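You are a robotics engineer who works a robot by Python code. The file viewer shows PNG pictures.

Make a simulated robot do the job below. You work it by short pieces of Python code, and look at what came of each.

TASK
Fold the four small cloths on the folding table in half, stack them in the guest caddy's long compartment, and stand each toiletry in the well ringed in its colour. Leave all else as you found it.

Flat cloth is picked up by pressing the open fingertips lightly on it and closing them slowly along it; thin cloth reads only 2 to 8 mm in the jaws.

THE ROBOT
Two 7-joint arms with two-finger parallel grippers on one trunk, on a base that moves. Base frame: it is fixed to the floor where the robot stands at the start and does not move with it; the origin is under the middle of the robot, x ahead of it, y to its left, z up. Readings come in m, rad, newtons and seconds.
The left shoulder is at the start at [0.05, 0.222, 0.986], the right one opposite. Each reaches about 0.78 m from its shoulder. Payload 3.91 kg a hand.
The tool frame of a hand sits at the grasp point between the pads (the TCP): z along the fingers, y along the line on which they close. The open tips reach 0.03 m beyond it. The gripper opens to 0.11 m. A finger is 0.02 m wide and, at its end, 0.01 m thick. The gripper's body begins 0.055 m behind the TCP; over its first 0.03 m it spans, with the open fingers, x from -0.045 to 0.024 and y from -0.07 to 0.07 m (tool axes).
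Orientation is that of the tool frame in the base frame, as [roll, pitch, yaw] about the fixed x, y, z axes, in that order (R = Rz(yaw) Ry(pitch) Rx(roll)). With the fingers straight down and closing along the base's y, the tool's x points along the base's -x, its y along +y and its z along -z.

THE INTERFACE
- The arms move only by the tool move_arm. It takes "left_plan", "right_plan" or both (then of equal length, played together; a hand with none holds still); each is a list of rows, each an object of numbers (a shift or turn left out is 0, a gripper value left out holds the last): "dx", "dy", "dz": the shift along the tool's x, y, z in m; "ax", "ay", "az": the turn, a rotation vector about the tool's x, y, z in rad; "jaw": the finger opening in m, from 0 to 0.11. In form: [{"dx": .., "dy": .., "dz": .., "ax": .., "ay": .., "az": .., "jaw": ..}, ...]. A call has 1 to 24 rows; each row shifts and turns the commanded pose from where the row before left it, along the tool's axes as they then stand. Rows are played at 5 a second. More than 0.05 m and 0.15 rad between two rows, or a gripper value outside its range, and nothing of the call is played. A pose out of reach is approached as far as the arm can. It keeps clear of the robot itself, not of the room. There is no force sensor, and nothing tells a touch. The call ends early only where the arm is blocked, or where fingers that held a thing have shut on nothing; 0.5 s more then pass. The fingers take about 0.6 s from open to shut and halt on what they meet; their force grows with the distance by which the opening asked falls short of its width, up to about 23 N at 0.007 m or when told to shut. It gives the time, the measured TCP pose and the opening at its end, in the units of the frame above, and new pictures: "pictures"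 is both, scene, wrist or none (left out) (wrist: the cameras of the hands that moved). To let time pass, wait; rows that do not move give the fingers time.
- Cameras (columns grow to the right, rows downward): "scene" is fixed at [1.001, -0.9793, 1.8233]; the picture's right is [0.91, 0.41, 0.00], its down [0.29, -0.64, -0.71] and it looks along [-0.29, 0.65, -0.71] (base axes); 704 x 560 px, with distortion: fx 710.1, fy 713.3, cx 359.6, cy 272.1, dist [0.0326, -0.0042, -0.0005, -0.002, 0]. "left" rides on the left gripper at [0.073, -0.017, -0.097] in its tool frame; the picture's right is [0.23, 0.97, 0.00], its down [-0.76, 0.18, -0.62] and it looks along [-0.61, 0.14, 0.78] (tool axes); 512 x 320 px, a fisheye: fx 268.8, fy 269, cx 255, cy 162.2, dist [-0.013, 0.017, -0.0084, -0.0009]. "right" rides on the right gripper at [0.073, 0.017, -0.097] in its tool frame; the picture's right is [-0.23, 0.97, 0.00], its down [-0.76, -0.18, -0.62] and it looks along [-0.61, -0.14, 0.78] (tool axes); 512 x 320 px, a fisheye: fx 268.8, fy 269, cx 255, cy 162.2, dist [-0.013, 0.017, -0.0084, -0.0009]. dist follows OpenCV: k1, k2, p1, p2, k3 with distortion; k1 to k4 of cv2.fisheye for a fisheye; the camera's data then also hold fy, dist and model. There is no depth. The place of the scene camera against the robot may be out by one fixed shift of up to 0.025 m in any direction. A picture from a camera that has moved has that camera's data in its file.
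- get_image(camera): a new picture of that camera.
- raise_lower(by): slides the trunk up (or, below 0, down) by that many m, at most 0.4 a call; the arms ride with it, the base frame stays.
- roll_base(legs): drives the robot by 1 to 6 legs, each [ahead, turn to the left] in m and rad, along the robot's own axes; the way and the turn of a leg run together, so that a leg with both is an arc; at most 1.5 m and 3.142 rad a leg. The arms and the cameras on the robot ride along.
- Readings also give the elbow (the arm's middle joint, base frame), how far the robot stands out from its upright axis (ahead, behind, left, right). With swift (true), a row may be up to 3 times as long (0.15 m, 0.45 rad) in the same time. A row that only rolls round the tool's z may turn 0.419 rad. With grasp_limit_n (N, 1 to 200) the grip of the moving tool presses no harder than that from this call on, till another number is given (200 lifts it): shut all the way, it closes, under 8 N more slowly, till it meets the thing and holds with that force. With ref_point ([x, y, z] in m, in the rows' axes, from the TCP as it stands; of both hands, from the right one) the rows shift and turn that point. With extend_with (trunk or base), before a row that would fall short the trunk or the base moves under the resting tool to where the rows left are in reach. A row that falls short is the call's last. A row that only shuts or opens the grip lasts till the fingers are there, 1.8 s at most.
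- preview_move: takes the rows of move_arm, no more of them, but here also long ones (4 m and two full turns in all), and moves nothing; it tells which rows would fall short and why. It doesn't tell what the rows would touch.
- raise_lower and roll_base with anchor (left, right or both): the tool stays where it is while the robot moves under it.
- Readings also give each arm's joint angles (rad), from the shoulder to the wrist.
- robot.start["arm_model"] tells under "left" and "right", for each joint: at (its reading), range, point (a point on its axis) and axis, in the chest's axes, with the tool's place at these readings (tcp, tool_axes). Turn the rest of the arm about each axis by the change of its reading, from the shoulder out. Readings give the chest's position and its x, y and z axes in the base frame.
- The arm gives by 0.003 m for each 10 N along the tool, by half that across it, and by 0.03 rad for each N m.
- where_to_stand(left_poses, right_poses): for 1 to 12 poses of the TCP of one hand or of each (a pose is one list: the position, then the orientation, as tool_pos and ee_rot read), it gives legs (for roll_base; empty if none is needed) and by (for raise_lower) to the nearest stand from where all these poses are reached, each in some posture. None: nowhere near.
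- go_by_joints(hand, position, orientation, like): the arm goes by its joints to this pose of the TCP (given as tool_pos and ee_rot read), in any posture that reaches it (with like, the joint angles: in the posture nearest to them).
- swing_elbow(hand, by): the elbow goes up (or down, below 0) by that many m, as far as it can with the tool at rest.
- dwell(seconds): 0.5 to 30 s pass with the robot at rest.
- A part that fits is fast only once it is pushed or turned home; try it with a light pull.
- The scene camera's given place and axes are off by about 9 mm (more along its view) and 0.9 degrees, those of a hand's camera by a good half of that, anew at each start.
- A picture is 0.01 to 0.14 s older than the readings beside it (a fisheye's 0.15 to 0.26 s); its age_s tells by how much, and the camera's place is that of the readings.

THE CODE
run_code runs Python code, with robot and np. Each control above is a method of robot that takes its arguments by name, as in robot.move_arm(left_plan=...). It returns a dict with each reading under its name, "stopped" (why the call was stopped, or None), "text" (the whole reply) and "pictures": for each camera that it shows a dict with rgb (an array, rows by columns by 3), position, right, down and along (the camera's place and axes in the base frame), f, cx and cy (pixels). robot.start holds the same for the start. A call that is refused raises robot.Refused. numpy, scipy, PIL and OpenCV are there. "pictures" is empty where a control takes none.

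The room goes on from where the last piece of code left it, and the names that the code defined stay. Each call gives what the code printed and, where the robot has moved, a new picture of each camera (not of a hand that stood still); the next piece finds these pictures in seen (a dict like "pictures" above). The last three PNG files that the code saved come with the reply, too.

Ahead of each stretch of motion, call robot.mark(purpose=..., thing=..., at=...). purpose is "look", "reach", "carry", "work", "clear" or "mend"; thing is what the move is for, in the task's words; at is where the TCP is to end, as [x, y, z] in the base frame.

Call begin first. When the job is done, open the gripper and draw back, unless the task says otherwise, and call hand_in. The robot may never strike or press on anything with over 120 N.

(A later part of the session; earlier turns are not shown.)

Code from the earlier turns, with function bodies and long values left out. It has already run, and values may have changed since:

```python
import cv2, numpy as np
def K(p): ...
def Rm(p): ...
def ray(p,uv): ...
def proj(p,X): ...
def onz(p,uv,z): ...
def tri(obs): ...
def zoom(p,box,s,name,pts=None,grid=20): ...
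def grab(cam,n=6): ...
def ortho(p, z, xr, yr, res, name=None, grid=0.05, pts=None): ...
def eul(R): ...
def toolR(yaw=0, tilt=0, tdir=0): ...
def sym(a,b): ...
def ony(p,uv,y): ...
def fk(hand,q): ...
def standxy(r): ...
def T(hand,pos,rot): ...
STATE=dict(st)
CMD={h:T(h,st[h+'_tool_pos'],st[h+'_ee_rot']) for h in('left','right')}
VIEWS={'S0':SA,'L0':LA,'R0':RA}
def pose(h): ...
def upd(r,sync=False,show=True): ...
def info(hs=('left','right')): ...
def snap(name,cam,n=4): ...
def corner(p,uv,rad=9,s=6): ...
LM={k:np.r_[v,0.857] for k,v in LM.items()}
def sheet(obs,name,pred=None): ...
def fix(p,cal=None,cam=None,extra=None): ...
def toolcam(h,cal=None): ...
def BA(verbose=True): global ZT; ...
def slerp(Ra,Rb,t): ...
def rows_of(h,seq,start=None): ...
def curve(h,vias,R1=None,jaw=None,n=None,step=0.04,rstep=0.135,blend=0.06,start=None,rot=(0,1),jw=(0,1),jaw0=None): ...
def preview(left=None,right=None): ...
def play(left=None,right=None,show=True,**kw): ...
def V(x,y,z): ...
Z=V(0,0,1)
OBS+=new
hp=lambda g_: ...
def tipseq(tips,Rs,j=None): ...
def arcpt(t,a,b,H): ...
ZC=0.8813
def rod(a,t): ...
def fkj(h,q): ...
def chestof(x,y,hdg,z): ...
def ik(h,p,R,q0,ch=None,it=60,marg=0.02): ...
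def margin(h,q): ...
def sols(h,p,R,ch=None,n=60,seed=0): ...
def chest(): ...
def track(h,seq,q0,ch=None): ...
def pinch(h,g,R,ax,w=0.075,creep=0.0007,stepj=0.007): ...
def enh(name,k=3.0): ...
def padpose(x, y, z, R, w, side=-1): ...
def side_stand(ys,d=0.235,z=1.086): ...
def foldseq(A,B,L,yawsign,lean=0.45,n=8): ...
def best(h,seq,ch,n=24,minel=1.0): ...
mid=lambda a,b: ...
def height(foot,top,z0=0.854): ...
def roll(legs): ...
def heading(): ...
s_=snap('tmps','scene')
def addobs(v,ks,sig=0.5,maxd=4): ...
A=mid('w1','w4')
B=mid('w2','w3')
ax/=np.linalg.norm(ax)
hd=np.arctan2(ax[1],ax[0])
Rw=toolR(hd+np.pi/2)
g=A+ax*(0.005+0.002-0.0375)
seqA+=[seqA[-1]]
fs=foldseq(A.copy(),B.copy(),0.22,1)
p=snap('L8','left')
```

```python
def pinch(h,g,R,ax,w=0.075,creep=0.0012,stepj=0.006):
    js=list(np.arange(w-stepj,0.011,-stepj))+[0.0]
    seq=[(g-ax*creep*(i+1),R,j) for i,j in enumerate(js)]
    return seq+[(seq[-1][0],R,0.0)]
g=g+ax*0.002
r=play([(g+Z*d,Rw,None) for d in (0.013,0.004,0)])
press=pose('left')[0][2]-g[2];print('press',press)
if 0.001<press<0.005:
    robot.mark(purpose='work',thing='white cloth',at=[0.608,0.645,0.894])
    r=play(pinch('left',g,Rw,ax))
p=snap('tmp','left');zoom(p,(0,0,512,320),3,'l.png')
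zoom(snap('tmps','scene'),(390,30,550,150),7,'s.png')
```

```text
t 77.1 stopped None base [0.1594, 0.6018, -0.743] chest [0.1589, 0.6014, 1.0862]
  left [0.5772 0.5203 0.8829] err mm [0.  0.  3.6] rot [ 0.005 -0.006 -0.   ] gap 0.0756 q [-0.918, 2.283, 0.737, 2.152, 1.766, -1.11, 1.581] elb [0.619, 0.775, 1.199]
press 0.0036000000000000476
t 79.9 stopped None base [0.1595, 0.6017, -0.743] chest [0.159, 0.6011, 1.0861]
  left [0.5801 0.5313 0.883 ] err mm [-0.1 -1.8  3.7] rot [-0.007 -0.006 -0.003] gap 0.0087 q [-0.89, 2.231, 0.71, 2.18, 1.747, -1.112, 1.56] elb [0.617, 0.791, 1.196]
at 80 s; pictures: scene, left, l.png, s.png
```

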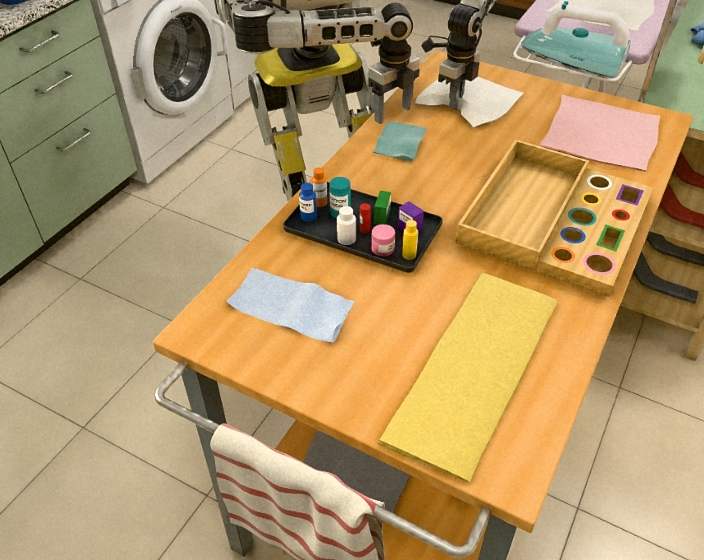

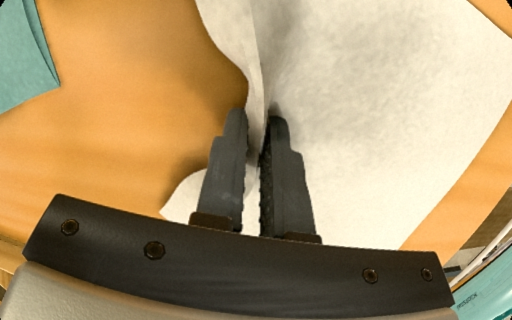

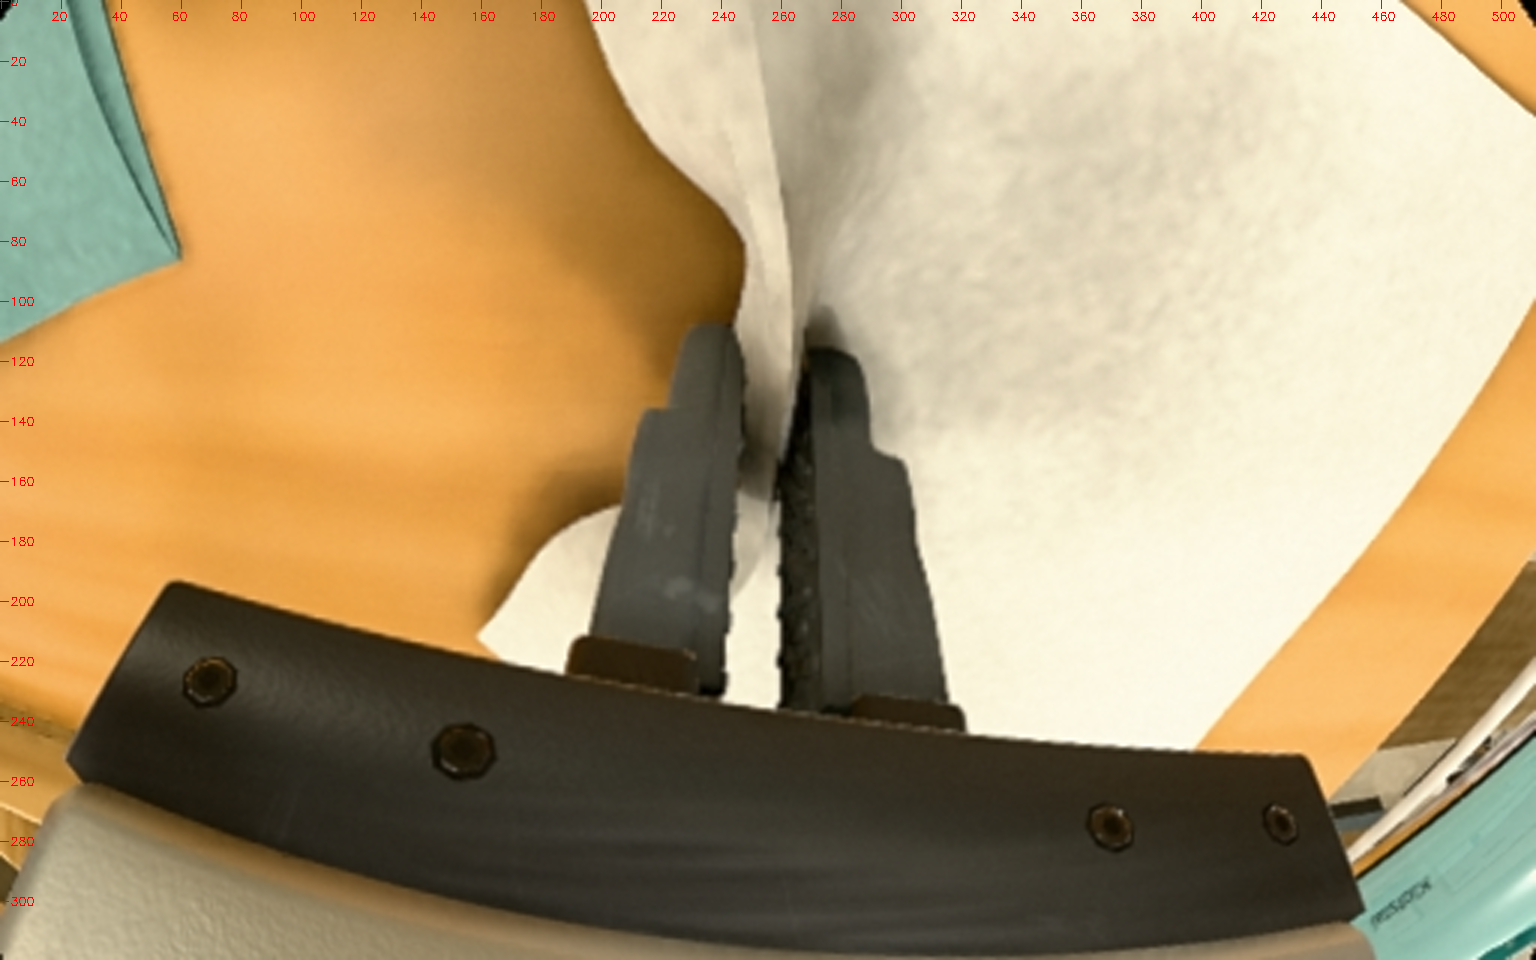

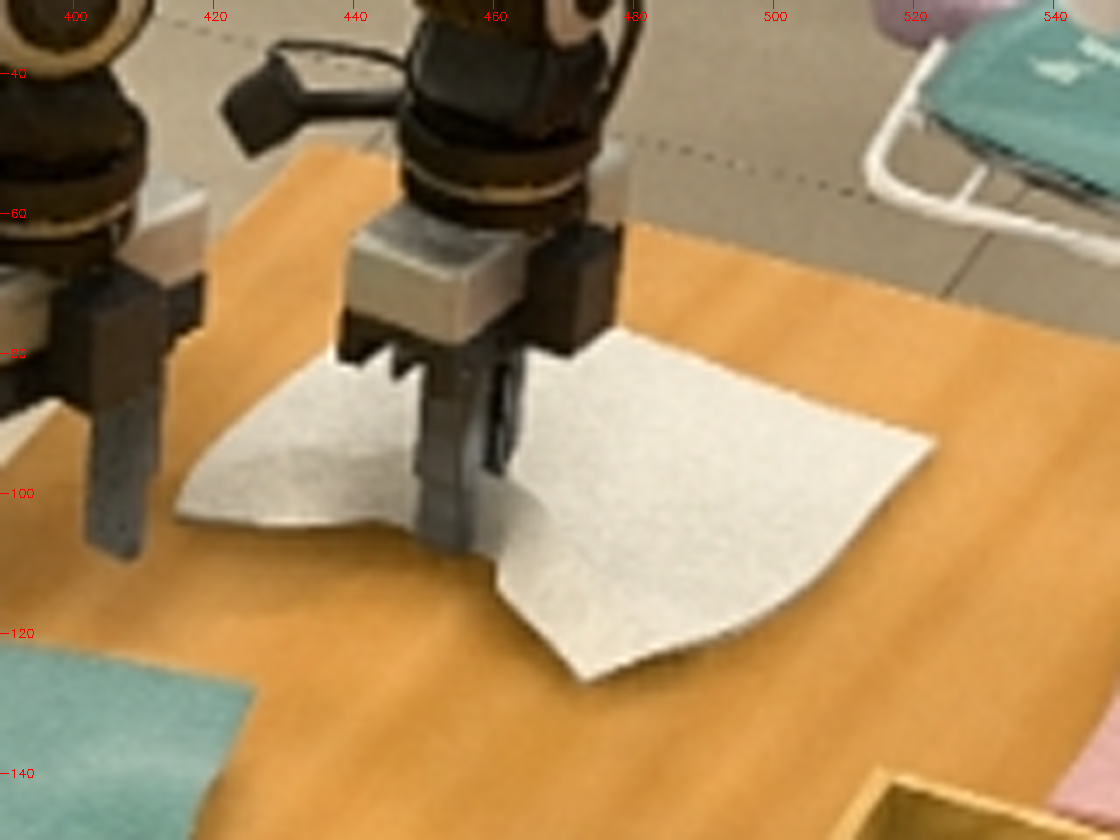

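```python
s_=fix(VIEWS['tmps']);p=fix(VIEWS['tmp'])
e1=onz(s_,[(478,76.3),(500,85),(523,92.5)],0.853);e2=onz(p,[(500,118),(450,187),(400,247)],0.853);print(e1,e2)
tip0=pose('left')[0]-Z*0.03;print((tip0-e1)@ax,(tip0-e2)@ax)
D=np.mean((tip0-e2)@ax);L=0.224
def foldpath(tip0,D,L,ax,yaw,H=0.07,lean=0.45,zE=0.869,slack=0.012,n=12):
    hd=np.arctan2(ax[1],ax[0]);tipE=tip0-ax*(D-(L-D-slack));tipE[2]=zE;print('tipE',tipE,'from edge',L-D-slack)
    tt=np.linspace(0,1,n+1)[1:]
    return tipseq([arcpt(t,tip0,tipE,H) for t in tt],[toolR(yaw,lean*t,hd) for t in tt])
FS=foldpath(tip0,D,L,ax,hd+np.pi/2)
preview(FS)
r=play(FS+[FS[-1]])
p=snap('tmp','left');zoom(p,(0,0,512,320),3,'l.png')
zoom(snap('tmps','scene'),(390,30,550,150),7,'s.png')
```

```text
[[0.5907 0.6888 0.853 ]
 [0.6562 0.6705 0.853 ]
 [0.7203 0.6594 0.853 ]] [[0.5638 0.6988 0.853 ]
 [0.6272 0.6806 0.853 ]
 [0.7045 0.6657 0.853 ]]
[0.1557 0.1529 0.1569] [0.1592 0.1561 0.1594]
tipE [0.6041 0.633  0.869 ] from edge 0.05375314639776578
preview: every row is in reach
t 82.9 stopped None base [0.1595, 0.6017, -0.743] chest [0.1596, 0.6012, 1.0878]
  left [0.6069 0.6461 0.8951] err mm [-0.2  0.4 -0.9] rot [-0.001 -0.002  0.002] gap 0.0068 q [-0.583, 1.121, 0.733, 2.285, 1.614, -1.522, 0.946] elb [0.493, 0.969, 0.982]
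at 83 s; pictures: scene, left, l.png, s.png
```

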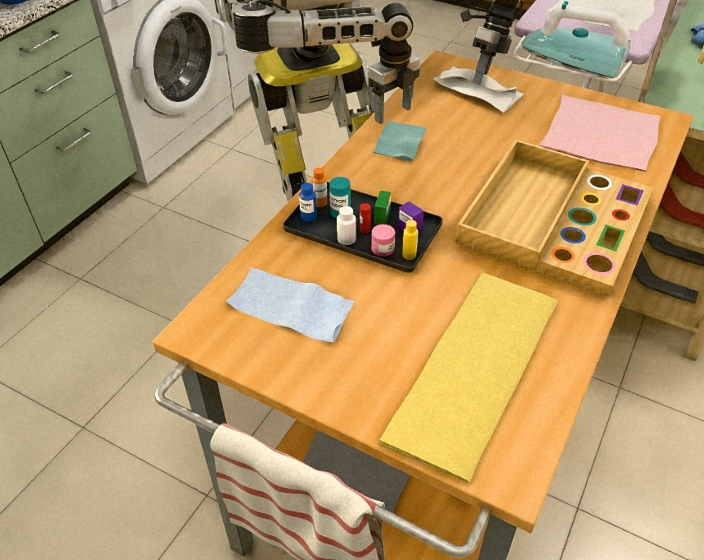

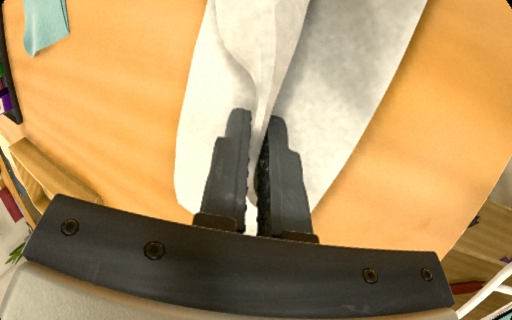

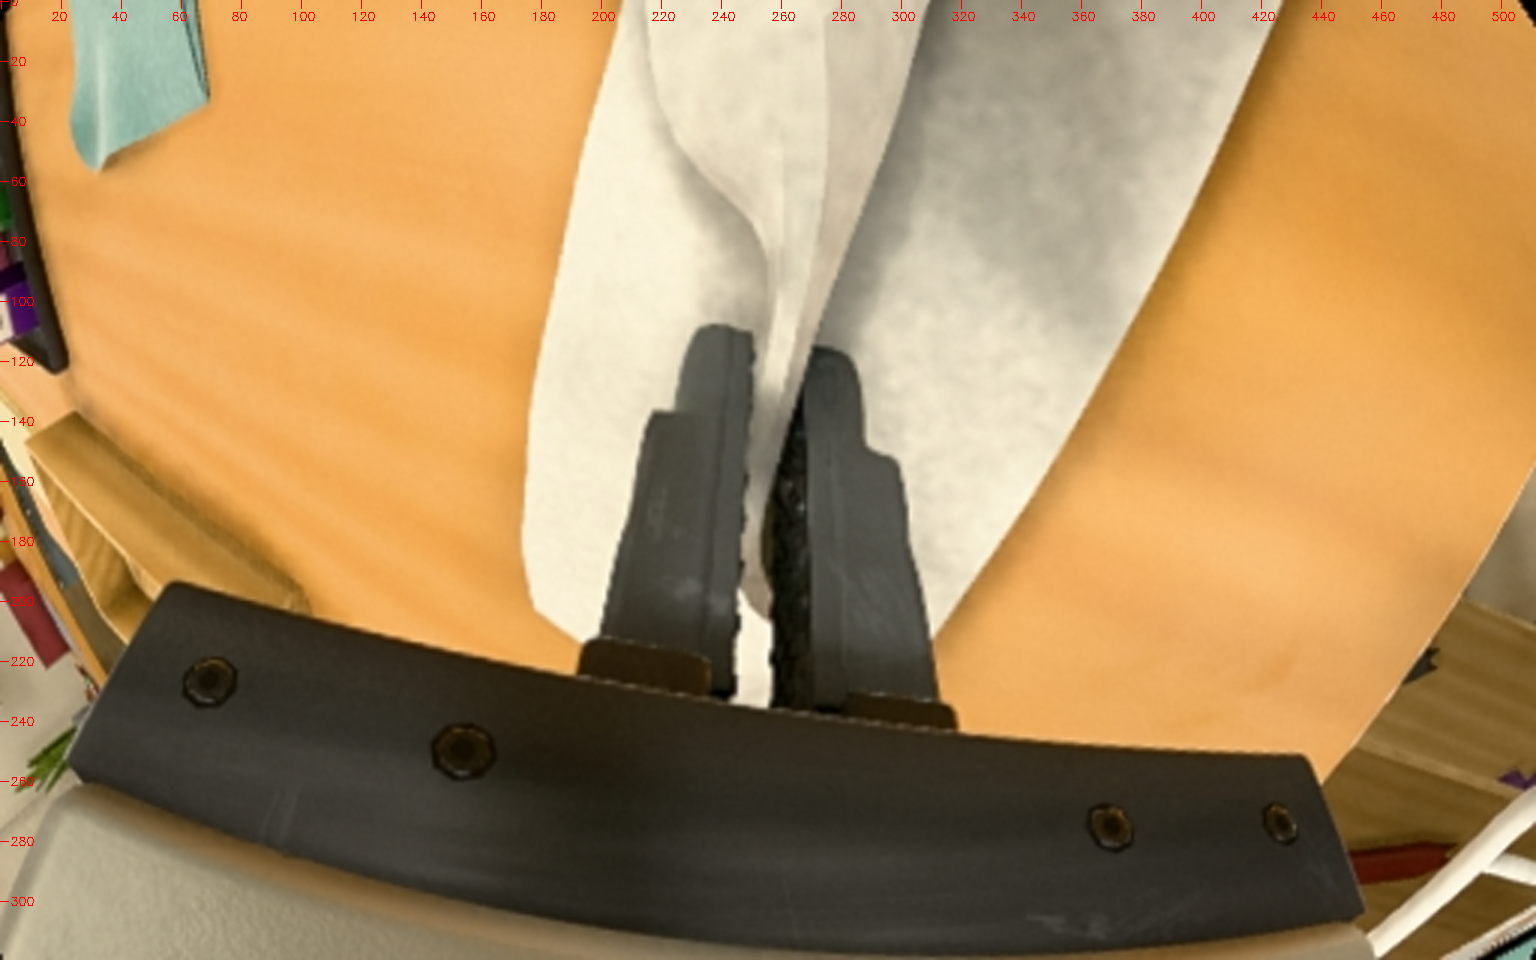

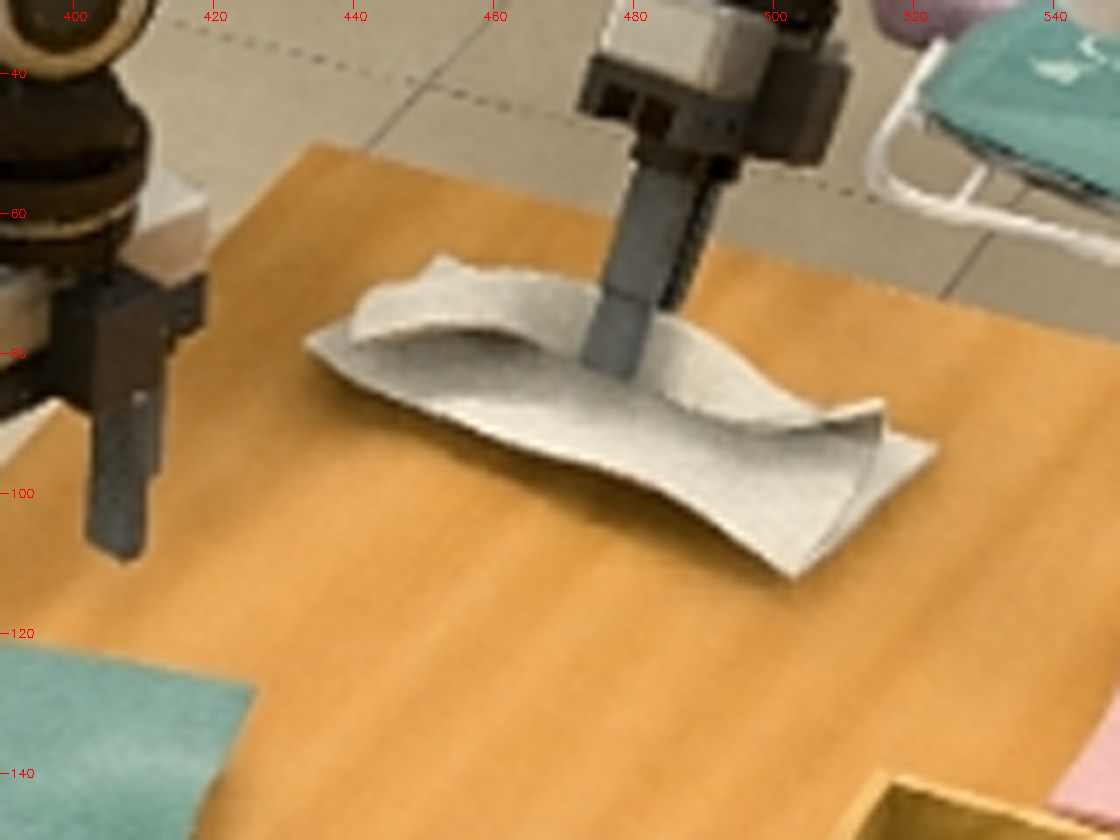

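```python
def padseq(h,items,tipE,ax,yaw):
    """items: (s ahead of tipE, z, lean, w); the rear pad's tip is placed there. ax points back toward the crease"""
    hd=np.arctan2(ax[1],ax[0]);out=[]
    for s_,z,lean,w in items:
        R=toolR(yaw,lean,hd);side=np.sign(R[:,1]@ax);t=tipE-ax*s_;t[2]=z
        out.append((t-R[:,2]*0.03-R[:,1]*side*w/2,R,w))
    return out
tipE=FS[-1][0]+FS[-1][1][:,2]*0.03
robot.mark(purpose='clear',thing='white cloth',at=(tipE-ax*0.02+Z*0.03).tolist())
seq=padseq('left',[(-0.006,0.871,0.34,0.022),(-0.011,0.871,0.2,0.05),(-0.015,0.869,0.07,0.075),(-0.017,0.867,0,0.08)],tipE,ax,hd+np.pi/2);seq+=[seq[-1]]*2
r=play(seq)
p=snap('tmp','left');zoom(p,(0,0,512,320),3,'l.png')
zoom(snap('tmps','scene'),(390,30,550,150),7,'s.png')
```

```text
t 84.2 stopped None base [0.1595, 0.6018, -0.743] chest [0.1596, 0.6014, 1.0878]
  left [0.6098 0.6571 0.8962] err mm [ 0.4  1.7 -0.8] rot [-0.001 -0.004 -0.   ] gap 0.0802 q [-0.588, 1.539, 0.595, 2.311, 1.552, -1.593, 1.232] elb [0.558, 0.941, 1.08]
at 84 s; pictures: scene, left, l.png, s.png
```

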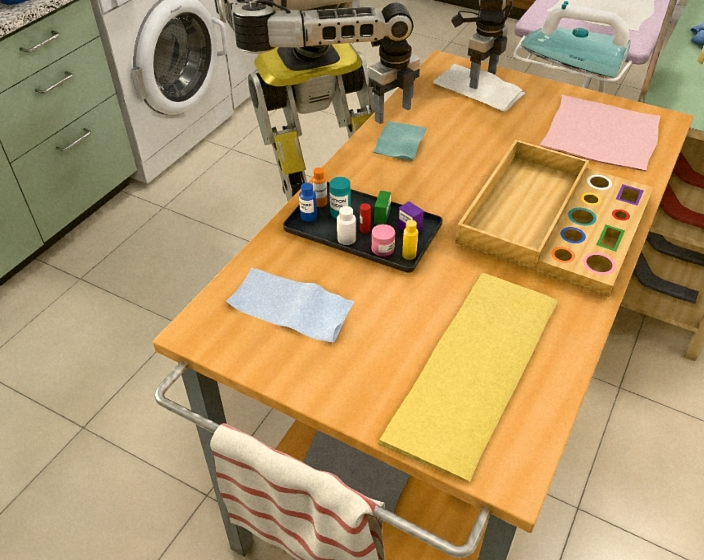

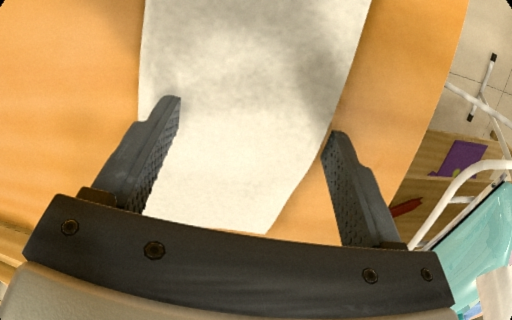

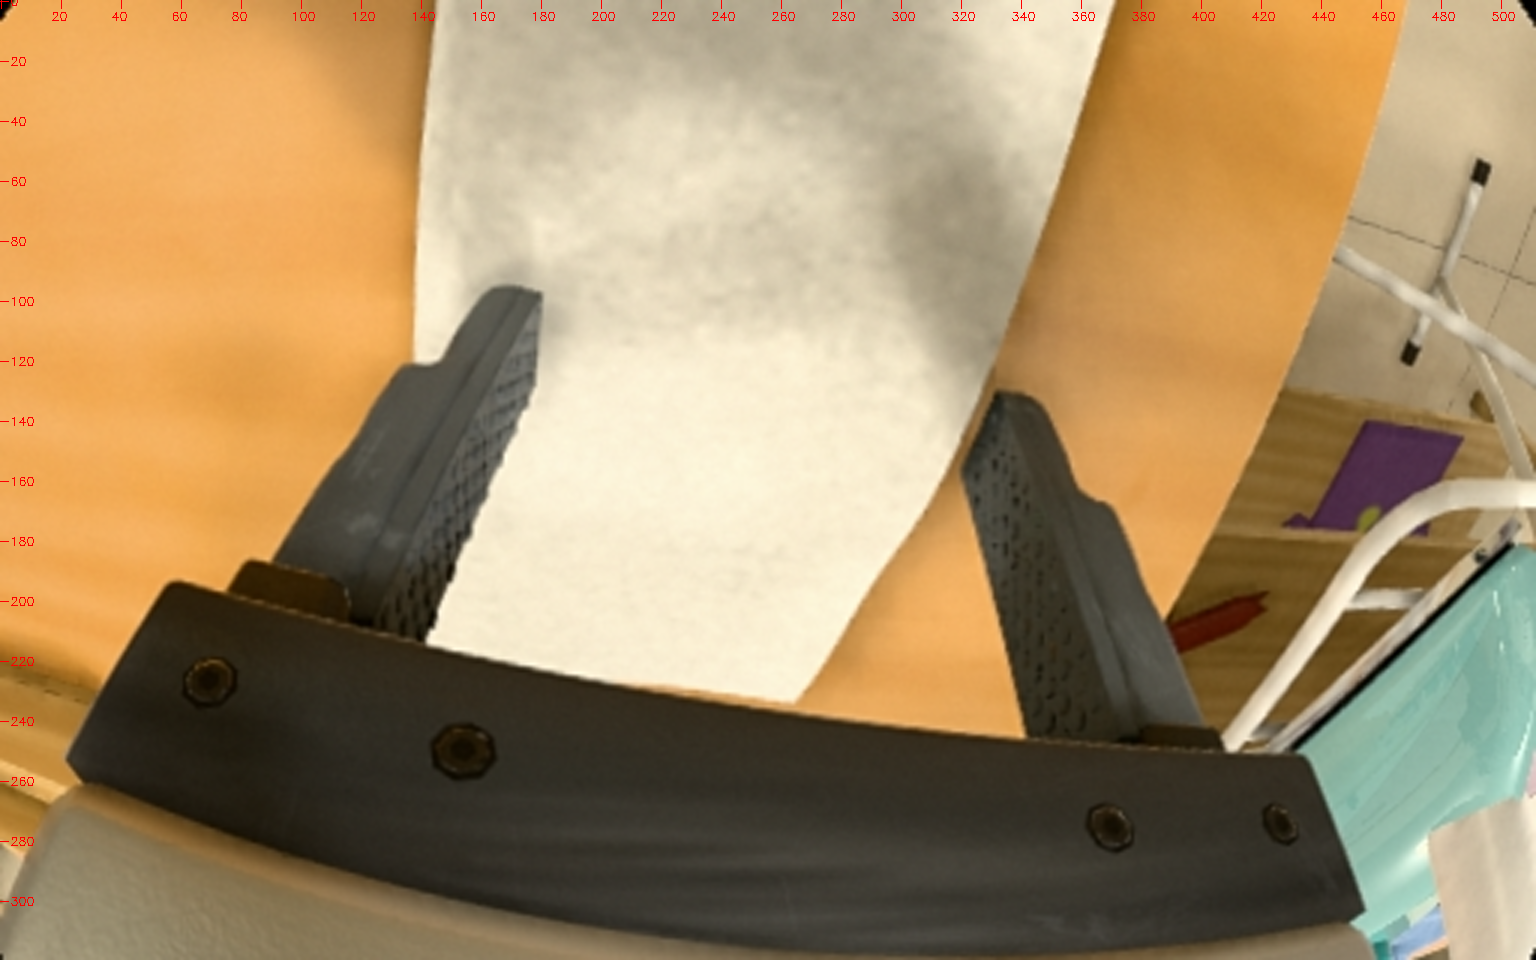

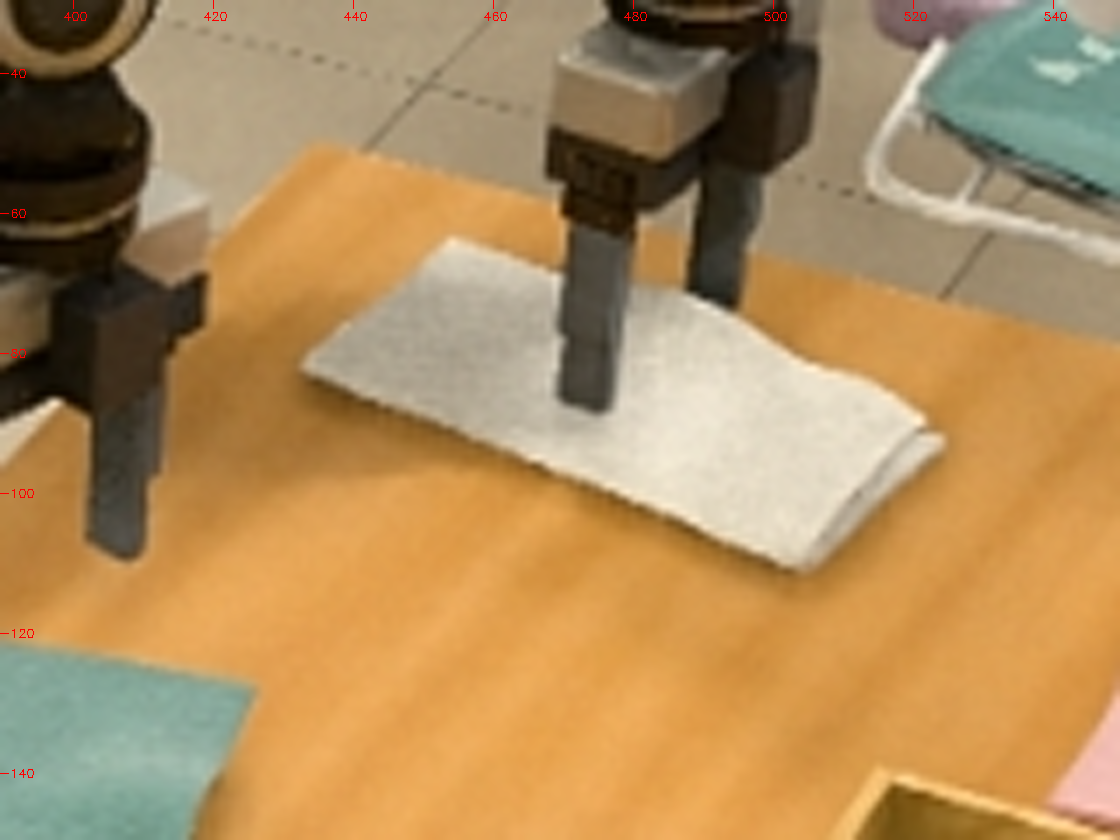

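```python
A=mid('p2','p3');B=mid('p1','p4')
ax=A-B;ax[2]=0;print(np.linalg.norm(ax));ax/=np.linalg.norm(ax);hd=np.arctan2(ax[1],ax[0]);print(np.degrees(hd))
Rp=toolR(hd-np.pi/2)
g=A+ax*(0.002+0.003-0.0375);g[2]=0.882;print(g)
robot.mark(purpose='reach',thing='pink cloth',at=g.tolist())
p0=CMD['left'][0]
seq=curve('left',[p0+Z*0.075,V(0.85,0.66,0.975)],Rp,jaw=0.075,blend=0.05,rot=(0.2,1))
preview(seq);r=play(seq)
ortho(fix(snap('tmps','scene')),0.856,(0.42,0.80),(0.50,0.80),0.0005,'a.png',grid=0.02);
r=upd(robot.roll_base(legs=[[0,float(np.radians(-91.5)-heading())]],anchor='left'),show=False)
CMD['right']=pose('right');info()
p=snap('L9','left')
```

```text
0.24013716634414495
90.85904694246527
[0.9323 0.6615 0.882 ]
preview: every row is in reach
t 86.6 stopped None base [0.1595, 0.6018, -0.743] chest [0.1596, 0.6012, 1.0863]
  left [0.8504 0.6602 0.9752] err mm [0.4 0.2 0.2] rot [0.002 0.004 0.001] gap 0.0745 q [-0.883, 2.1, 0.712, 1.133, 1.97, -1.506, 0.689] elb [0.615, 0.825, 1.177]
t 89.7 stopped None base [0.1589, 0.6009, -1.01] chest [0.1596, 0.6013, 1.0864]
  left [0.8506 0.6587 0.9749] err mm [ 0.6 -1.3 -0.1] rot [-0.002 -0.    -0.006] gap 0.0745 q [-0.335, 1.497, 0.698, 1.346, 1.417, -1.906, 0.733] elb [0.633, 0.825, 1.073]
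  right [0.408  0.2511 0.9509] err mm [0. 0. 0.] rot [0. 0. 0.] gap 0.0749 q [1.751, 0.164, -1.618, 1.503, -1.391, 1.564, -2.119] elb [0.128, 0.178, 1.139]
at 90 s; pictures: scene, right, left, a.png
```

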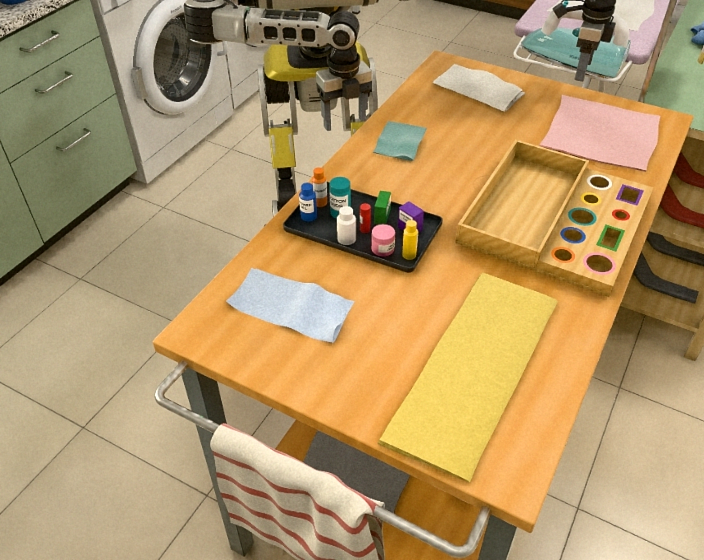

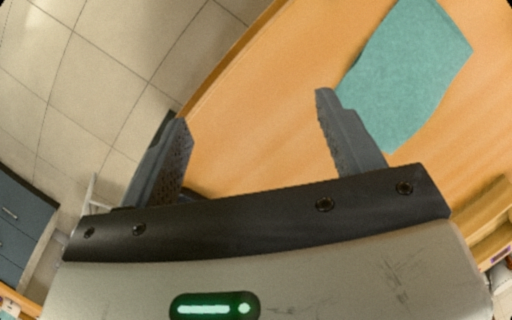

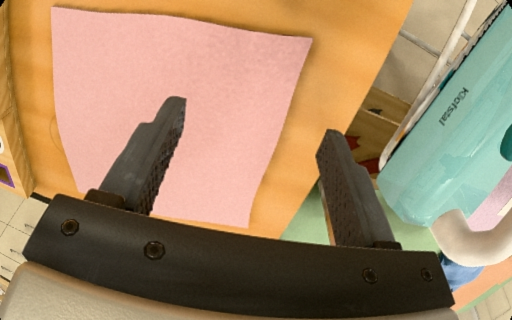

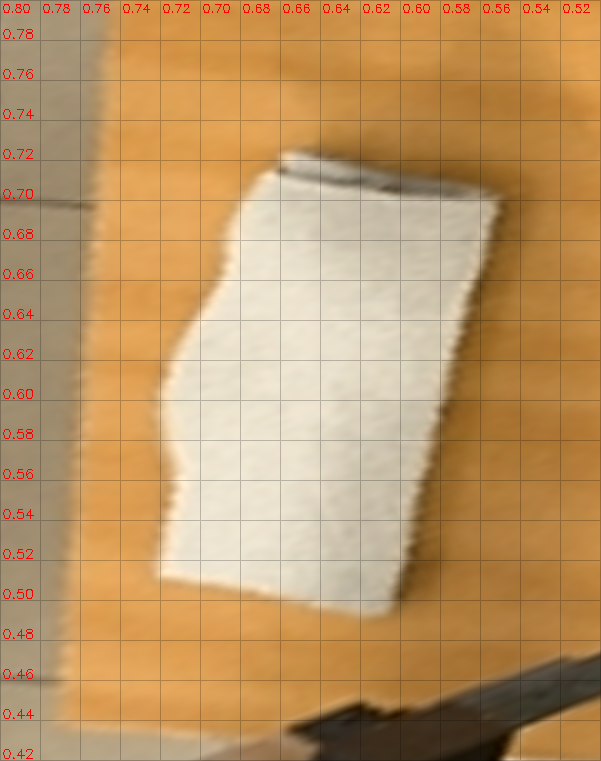

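```python
print(r['text'])
ql=np.array(STATE['left_joint angles']);q=ql.copy()
for hdg in np.linspace(np.degrees(heading()),-91.5,8):
    ch=chestof(0.1596,0.6013,np.radians(hdg),1.0864);q,e,el=ik('left',*CMD['left'],q,ch);print(round(hdg),q.round(2),round(e,4),el.round(2))
fs=foldseq(A.copy(),B.copy(),0.24,-1,lean=0.4)
for m,q0_,q1_,el in best('left',fs,ch,n=60,minel=0.98)[:8]: print(round(m,2),q0_.round(2),q1_.round(2),el.round(2))
```

```text
time: 89.7
left_tool_pos: [0.8506, 0.6587, 0.9749]
left_ee_rot: [-3.14, 0.0, -3.133]
left_finger_gap: 0.0745
left_joint angles: [-0.335, 1.497, 0.698, 1.346, 1.417, -1.906, 0.733]
left_elbow: [0.633, 0.825, 1.073]
right_tool_pos: [0.408, 0.2511, 0.9509]
right_ee_rot: [3.14, 0.0, 2.442]
right_finger_gap: 0.0749
right_joint angles: [1.751, 0.164, -1.618, 1.503, -1.391, 1.564, -2.119]
right_elbow: [0.128, 0.178, 1.139]
trunk travel left (down, up): [-0.328, 0.154]
robot x, y, heading: [0.1589, 0.6009, -1.01]
stands out: [0.48, 0.29, 0.67, 0.31]
chest position: [0.1596, 0.6013, 1.0864]
chest axes: [[0.5306, -0.8476, 0.0], [0.8476, 0.5306, -0.0001], [0.0001, 0.0001, 1.0]]
cut short: leg 1
-58 [-0.33  1.49  0.7   1.35  1.41 -1.91  0.74] 0.0 [0.63 0.83 1.07]
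-63 [-0.75  1.38  1.22  1.38  1.33 -1.99  0.7 ] 0.0 [0.63 0.81 1.05]
-68 [-1.08  1.27  1.55  1.4   1.34 -1.99  0.68] 0.0 [0.63 0.81 1.05]
-72 [-1.13  1.14  1.64  1.42  1.3  -1.99  0.63] 0.0082 [0.62 0.8  1.04]
-77 [-1.13  1.02  1.7   1.42  1.24 -1.99  0.57] 0.019 [0.62 0.78 1.03]
-82 [-1.13  0.91  1.76  1.42  1.19 -1.99  0.51] 0.0282 [0.61 0.77 1.02]
-87 [-1.13  0.81  1.83  1.4   1.12 -1.99  0.44] 0.0358 [0.6  0.75 1.01]
-92 [-1.13  0.72  1.91  1.36  1.06 -1.99  0.36] 0.0419 [0.6  0.73 1.  ]
0.45 [ 1.06  2.08 -1.96  0.71  2.41 -1.27  0.06] [ 0.15  1.8  -1.02  0.66  2.07 -1.46  0.5 ] [0.65 0.65 1.14]
0.43 [ 1.04  2.07 -1.97  0.72  2.43 -1.26  0.06] [ 0.12  1.8  -1.02  0.66  2.09 -1.46  0.5 ] [0.65 0.65 1.14]
0.36 [ 1.78  1.44  1.51  0.71 -1.71 -1.49 -0.54] [ 1.4   1.07  1.57  0.66 -1.8  -1.55 -0.12] [0.68 0.52 1.09]
0.32 [ 1.68  1.44  1.58  0.71 -1.67 -1.5  -0.54] [ 1.33  1.07  1.53  0.66 -1.7  -1.59 -0.13] [0.68 0.52 1.09]
0.31 [ 1.65  1.44  1.6   0.71 -1.66 -1.51 -0.54] [ 1.31  1.07  1.52  0.66 -1.67 -1.6  -0.13] [0.68 0.52 1.09]
0.19 [ 1.3   1.43  1.82  0.71 -1.53 -1.56 -0.54] [ 1.08  1.08  1.4   0.66 -1.34 -1.71 -0.12] [0.68 0.52 1.08]
0.09 [ 0.89  1.41  2.05  0.71 -1.36 -1.62 -0.53] [ 0.84  1.11  1.27  0.66 -1.   -1.82 -0.07] [0.68 0.52 1.06]
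0.08 [ 0.85  1.41  2.07  0.71 -1.34 -1.63 -0.53] [ 0.81  1.11  1.26  0.66 -0.96 -1.83 -0.07] [0.68 0.52 1.06]
at 90 s; pictures: none, as the robot has not moved
```

```python
ch=chestof(0.1596,0.6013,np.radians(-91.5),1.0864)
pre=g+Z*0.10
for seed in ([1.06,2.08,-1.96,0.71,2.41,-1.27,0.06],[0.8,2.0,-1.4,0.71,2.1,-1.5,0.1]):
    q,e,el=ik('left',pre,Rp,seed,ch);print(q.round(2),e,el)
    for t in np.linspace(0,1,9):
        pp,RR,P,_=fkj('left',ql+(q-ql)*t);print('  ',(ch[1]@pp+ch[0]).round(3),(ch[1]@RR[:,2]).round(2),(ch[1]@P[3]+ch[0]).round(2))
```

```text
[ 0.84  2.14 -1.71  0.61  2.41 -1.49  0.02] 5.19161386674636e-05 [0.644  0.6486 1.1807]
   [0.767 0.268 0.975] [-0. -0. -1.] [0.68 0.53 1.07]
   [0.769 0.267 0.96 ] [-0.05  0.07 -1.  ] [0.68 0.52 1.09]
   [0.783 0.28  0.952] [-0.09  0.12 -0.99] [0.68 0.52 1.11]
   [0.808 0.307 0.951] [-0.11  0.15 -0.98] [0.67 0.52 1.13]
   [0.841 0.35  0.956] [-0.12  0.14 -0.98] [0.67 0.54 1.15]
   [0.876 0.407 0.965] [-0.12  0.11 -0.99] [0.67 0.56 1.17]
   [0.907 0.479 0.975] [-0.1   0.07 -0.99] [0.66 0.58 1.18]
   [0.927 0.565 0.982] [-0.05  0.03 -1.  ] [0.65 0.61 1.18]
   [0.932 0.661 0.982] [ 0.  0. -1.] [0.64 0.65 1.18]
[ 0.96  2.15 -1.6   0.62  2.21 -1.54  0.06] 0.00010159850956421611 [0.6435 0.6584 1.1702]
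   [0.767 0.268 0.975] [-0. -0. -1.] [0.68 0.53 1.07]
   [0.773 0.265 0.967] [-0.03  0.06 -1.  ] [0.68 0.52 1.09]
   [0.79  0.277 0.966] [-0.04  0.1  -0.99] [0.68 0.52 1.12]
   [0.818 0.304 0.971] [-0.05  0.12 -0.99] [0.67 0.53 1.14]
   [0.851 0.346 0.979] [-0.05  0.12 -0.99] [0.67 0.54 1.15]
   [0.886 0.405 0.989] [-0.05  0.09 -0.99] [0.67 0.56 1.17]
   [0.914 0.479 0.995] [-0.04  0.06 -1.  ] [0.66 0.59 1.18]
   [0.931 0.566 0.994] [-0.02  0.03 -1.  ] [0.65 0.62 1.18]
   [0.932 0.661 0.982] [ 0. -0. -1.] [0.64 0.66 1.17]
at 90 s; pictures: none, as the robot has not moved
```

```python
r=upd(robot.swing_elbow(hand='left',by=0.14))
r=upd(robot.roll_base(legs=[[0,float(np.radians(-91.5)-heading())]],anchor='left'),show=False)
CMD['right']=pose('right');info();print(r['text'][-60:])
```

```text
t 90.5 stopped None base [0.1589, 0.601, -1.01] chest [0.1596, 0.6012, 1.0864]
  left [0.8505 0.6582 0.9752] err mm [ 0.5 -1.8  0.2] rot [-0.002 -0.    -0.008] gap 0.0745 q [-0.508, 1.511, 0.848, 1.346, 1.44, -1.888, 0.735] elb [0.632, 0.826, 1.078]
  right [0.4079 0.2511 0.9509] err mm [-0.1  0.   0. ] rot [0. 0. 0.] gap 0.0749 q [1.747, 0.164, -1.613, 1.504, -1.396, 1.567, -2.117] elb [0.128, 0.178, 1.138]
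t 93.9 stopped None base [0.1591, 0.6023, -1.249] chest [0.1596, 0.6012, 1.0865]
  left [0.8502 0.6585 0.975 ] err mm [ 0.2 -1.5  0. ] rot [-0.006  0.002 -0.008] gap 0.0745 q [-1.117, 1.176, 1.639, 1.408, 1.306, -2.014, 0.632] elb [0.626, 0.797, 1.046]
  right [0.3192 0.2024 0.9507] err mm [0. 0. 0.] rot [0. 0. 0.] gap 0.0749 q [1.745, 0.164, -1.611, 1.503, -1.398, 1.567, -2.121] elb [0.03, 0.197, 1.137]
0], [0.9482, 0.3176, 0.0], [0.0, 0.0, 1.0]]
cut short: leg 1
at 94 s; pictures: scene, right
```

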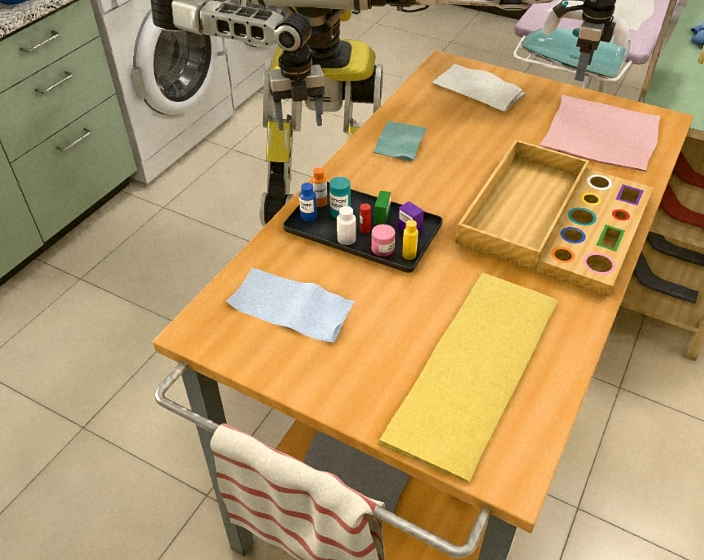

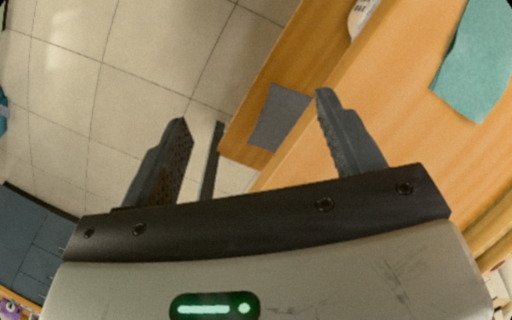

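```python
ql=np.array(STATE['left_joint angles'])
def jpath(h,qa,qb,ch,n=9):
    for t in np.linspace(0,1,n):
        pp,RR,P,_=fkj(h,qa+(qb-qa)*t);print('  ',(ch[1]@pp+ch[0]).round(3),(ch[1]@RR[:,2]).round(2),(ch[1]@P[3]+ch[0]).round(2))
for hdg in (np.degrees(heading()),-91.5):
    ch=chestof(0.1596,0.6013,np.radians(hdg),1.0864)
    for seed in ([0.96,2.15,-1.6,0.62,2.21,-1.54,0.06],[1.3,1.9,-1.6,0.62,1.8,-1.7,0.1]):
        q,e,el=ik('left',g+Z*0.11,Rp,seed,ch);print(hdg,q.round(2),e,el);jpath('left',ql,q,ch,7)
```

```text
-71.48170401375714 [ 0.33  1.92 -0.7   0.79  2.05 -1.56  0.31] 6.756890266433587e-05 [0.6514 0.7281 1.1753]
   [0.85  0.658 0.975] [-0.   -0.01 -1.  ] [0.63 0.8  1.05]
   [0.847 0.586 0.931] [-0.14 -0.04 -0.99] [0.65 0.76 1.04]
   [0.844 0.537 0.912] [-0.21 -0.03 -0.98] [0.67 0.73 1.06]
   [0.853 0.518 0.911] [-0.22 -0.   -0.97] [0.67 0.7  1.08]
   [0.875 0.531 0.927] [-0.18  0.01 -0.98] [0.67 0.7  1.11]
   [0.906 0.578 0.956] [-0.1   0.01 -0.99] [0.67 0.7  1.15]
   [0.932 0.661 0.992] [ 0. -0. -1.] [0.65 0.73 1.18]
-71.48170401375714 [ 1.02  1.72 -0.76  0.79  1.43 -1.82  0.35] 3.2008193091049134e-05 [0.6616 0.7357 1.1145]
   [0.85  0.658 0.975] [-0.   -0.01 -1.  ] [0.63 0.8  1.05]
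   [0.855 0.599 0.938] [-0.1  -0.05 -0.99] [0.65 0.76 1.03]
   [0.862 0.552 0.931] [-0.13 -0.05 -0.99] [0.66 0.72 1.04]
   [0.877 0.531 0.944] [-0.1  -0.03 -0.99] [0.67 0.7  1.06]
   [0.898 0.544 0.968] [-0.05 -0.01 -1.  ] [0.68 0.7  1.08]
   [0.92  0.589 0.989] [-0.01  0.   -1.  ] [0.67 0.71 1.11]
   [0.932 0.661 0.992] [ 0. -0. -1.] [0.66 0.74 1.11]
-91.5 [ 0.93  2.15 -1.57  0.59  2.21 -1.56  0.05] 9.486883744322199e-06 [0.6438 0.6557 1.1729]
   [0.828 0.418 0.975] [-0.   -0.01 -1.  ] [0.67 0.63 1.05]
   [0.792 0.338 0.922] [-0.18  0.05 -0.98] [0.67 0.57 1.04]
   [0.779 0.299 0.91 ] [-0.22  0.12 -0.97] [0.68 0.53 1.07]
   [0.807 0.306 0.929] [-0.18  0.15 -0.97] [0.68 0.52 1.11]
   [0.866 0.368 0.967] [-0.11  0.12 -0.99] [0.67 0.54 1.15]
   [0.921 0.491 1.   ] [-0.04  0.06 -1.  ] [0.66 0.59 1.18]
   [0.932 0.661 0.992] [ 0.  0. -1.] [0.64 0.66 1.17]
-91.5 [ 1.2   2.13 -1.31  0.59  1.73 -1.7   0.11] 0.0001856730537446386 [0.6463 0.6688 1.1422]
   [0.828 0.418 0.975] [-0.   -0.01 -1.  ] [0.67 0.63 1.05]
   [0.805 0.339 0.94 ] [-0.12  0.01 -0.99] [0.67 0.57 1.04]
   [0.802 0.295 0.949] [-0.11  0.05 -0.99] [0.68 0.53 1.07]
   [0.834 0.301 0.987] [-0.02  0.06 -1.  ] [0.68 0.52 1.11]
   [0.888 0.369 1.03 ] [ 0.05  0.06 -1.  ] [0.67 0.55 1.15]
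   [0.933 0.5   1.044] [ 0.07  0.04 -1.  ] [0.66 0.6  1.17]
   [0.932 0.661 0.992] [ 0. -0. -1.] [0.65 0.67 1.14]
at 94 s; pictures: none, as the robot has not moved
```

```python
pre=g+Z*0.11
q,e,el=ik('left',pre,Rp,[1.3,1.9,-1.6,0.62,1.8,-1.7,0.1]);print(q)
r=robot.go_by_joints(hand='left',position=pre.tolist(),orientation=eul(Rp).tolist(),like=q.tolist())
CMD['left']=(pre,Rp);upd(r)
if STATE['left_joint angles'][0]>0.5 and not STATE['stopped']:
    r=upd(robot.roll_base(legs=[[0,float(np.radians(-91.5)-heading())]],anchor='left'),show=False)
    CMD['right']=pose('right');info();print(r['text'][-60:])
p=snap('L10','left')
```

```text
[ 1.0217  1.7182 -0.7568  0.7936  1.4346 -1.8164  0.353 ]
t 98.4 stopped None base [0.1591, 0.6024, -1.249] chest [0.1596, 0.6012, 1.0865]
  left [0.9325 0.662  0.9922] err mm [0.2 0.5 0.2] rot [-0.002 -0.    -0.002] gap 0.0745 q [1.002, 1.721, -0.745, 0.791, 1.445, -1.812, 0.349] elb [0.661, 0.736, 1.116]
  right [0.3192 0.2024 0.9507] err mm [0. 0. 0.] rot [-0.002 -0.001 -0.   ] gap 0.0749 q [1.745, 0.164, -1.613, 1.503, -1.396, 1.567, -2.121] elb [0.03, 0.197, 1.137]
t 102.3 stopped None base [0.1588, 0.5988, -1.598] chest [0.1596, 0.6012, 1.0865]
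  left [0.932  0.662  0.9915] err mm [-0.3  0.5 -0.5] rot [ 0.002 -0.002  0.001] gap 0.0745 q [1.269, 2.122, -1.251, 0.599, 1.609, -1.731, 0.115] elb [0.647, 0.671, 1.134]
  right [0.1734 0.1718 0.9504] err mm [0. 0. 0.] rot [0. 0. 0.] gap 0.0749 q [1.742, 0.166, -1.609, 1.503, -1.4, 1.567, -2.119] elb [-0.101, 0.265, 1.136]
255, -0.9997, 0.0], [0.9997, -0.0255, 0.0], [0.0, 0.0, 1.0]]
at 102 s; pictures: scene, right, left
```

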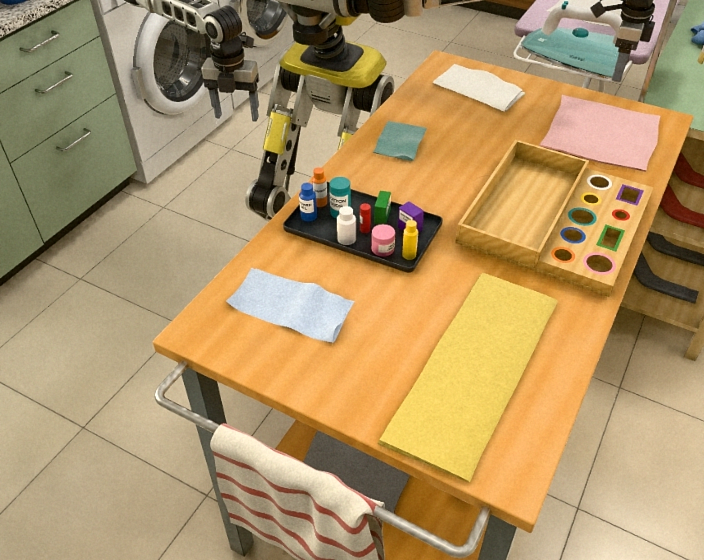

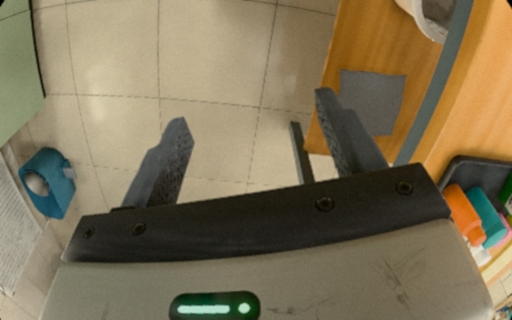

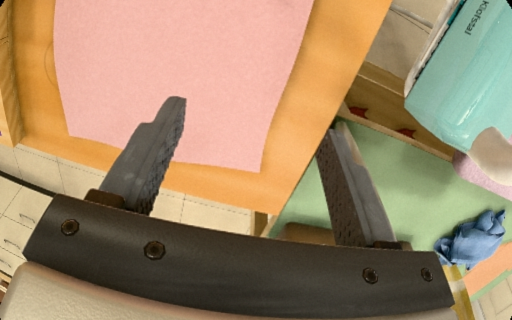

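```python
new=addobs('L9','p1 p2 p3')+addobs('L10','p3 p4')
s=BA(False)
A=mid('p2','p3');B=mid('p1','p4')
WP=0.082
g=A+ax*(0.002+0.003-WP/2);g[2]=0.882
ortho(fix(VIEWS['L9']),0.854,(0.79,1.09),(0.42,0.76),0.0004,'a.png',grid=0.02,pts=[LM[k] for k in('p1','p2','p3','p4')]+[g+ax*WP/2,g-ax*WP/2]);
seqA=curve('left',[g+Z*0.03],Rp,jaw=WP,n=3)
preview(seqA+[(g,Rp,None)]+foldseq(A.copy(),B.copy(),0.24,-1,lean=0.4));
for k in('p1','p2','p3','p4'):print(LM[k])
```

```text
L9 p1 [0.9 0.6]
L9 p2 [2.3 1.2]
L9 p3 [0.4 1.3]
L10 p3 [-0.3  1.5]
L10 p4 [1.2 1.6]
preview: every row is in reach
[0.8151 0.4547 0.8527]
[0.8111 0.6941 0.8529]
[1.0533 0.6953 0.8529]
[1.0571 0.4554 0.8529]
at 102 s; pictures: scene, a.png
```

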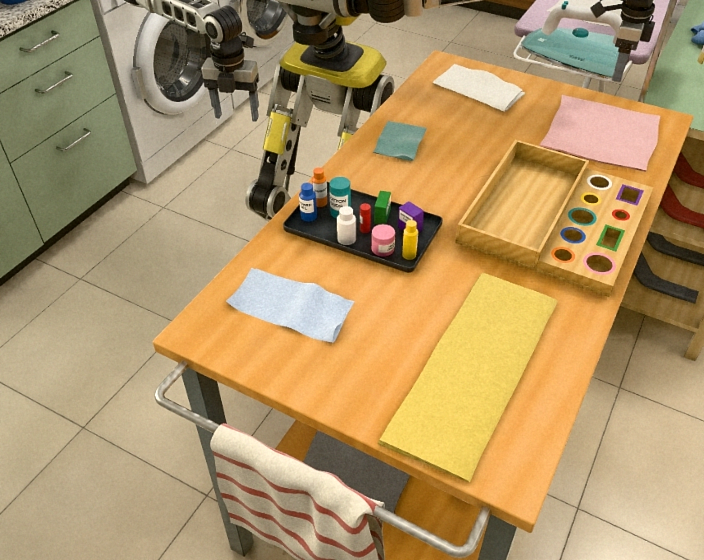

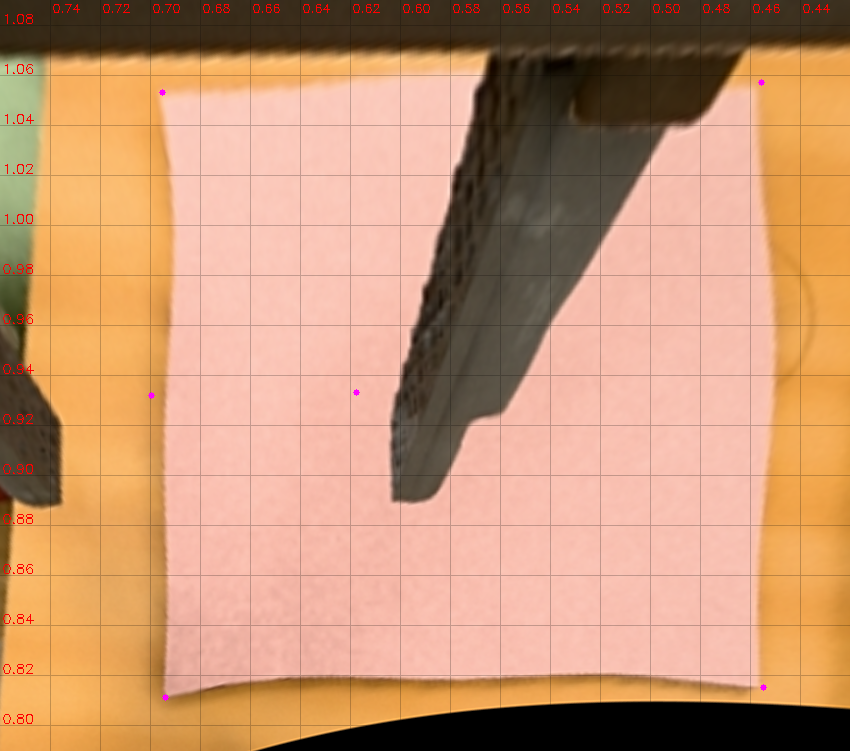

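```python
g=g-ax*0.0015
seq=curve('left',[g+Z*0.016],Rp,jaw=WP,n=3)+[(g+Z*d,Rp,None) for d in (0.006,0.002,0)]
r=play(seq)
press=pose('left')[0][2]-g[2];print('press',press)
if 0.001<press<0.005:
    robot.mark(purpose='work',thing='pink cloth',at=[0.935,0.52,0.897])
    r=play(pinch('left',g,Rp,ax,w=WP))
p=snap('tmp','left');zoom(p,(0,0,512,320),3,'l.png')
zoom(snap('tmps','scene'),(520,60,700,195),6,'s.png')
```

```text
t 103.9 stopped None base [0.1588, 0.5989, -1.598] chest [0.1592, 0.6012, 1.0866]
  left [0.9324 0.6575 0.8833] err mm [-0.4  0.3  1.3] rot [-0.006 -0.003  0.001] gap 0.0825 q [1.62, 2.147, -1.609, 0.707, 1.557, -1.548, 0.175] elb [0.645, 0.684, 1.079]
press 0.0012999999999999678
t 106.5 stopped None base [0.1588, 0.5989, -1.598] chest [0.159, 0.6015, 1.0865]
  left [0.9325 0.6444 0.8835] err mm [-0.5  1.6  1.5] rot [ 0.002 -0.002  0.001] gap 0.0084 q [1.62, 2.133, -1.611, 0.733, 1.552, -1.552, 0.213] elb [0.646, 0.681, 1.079]
at 107 s; pictures: scene, left, l.png, s.png
```

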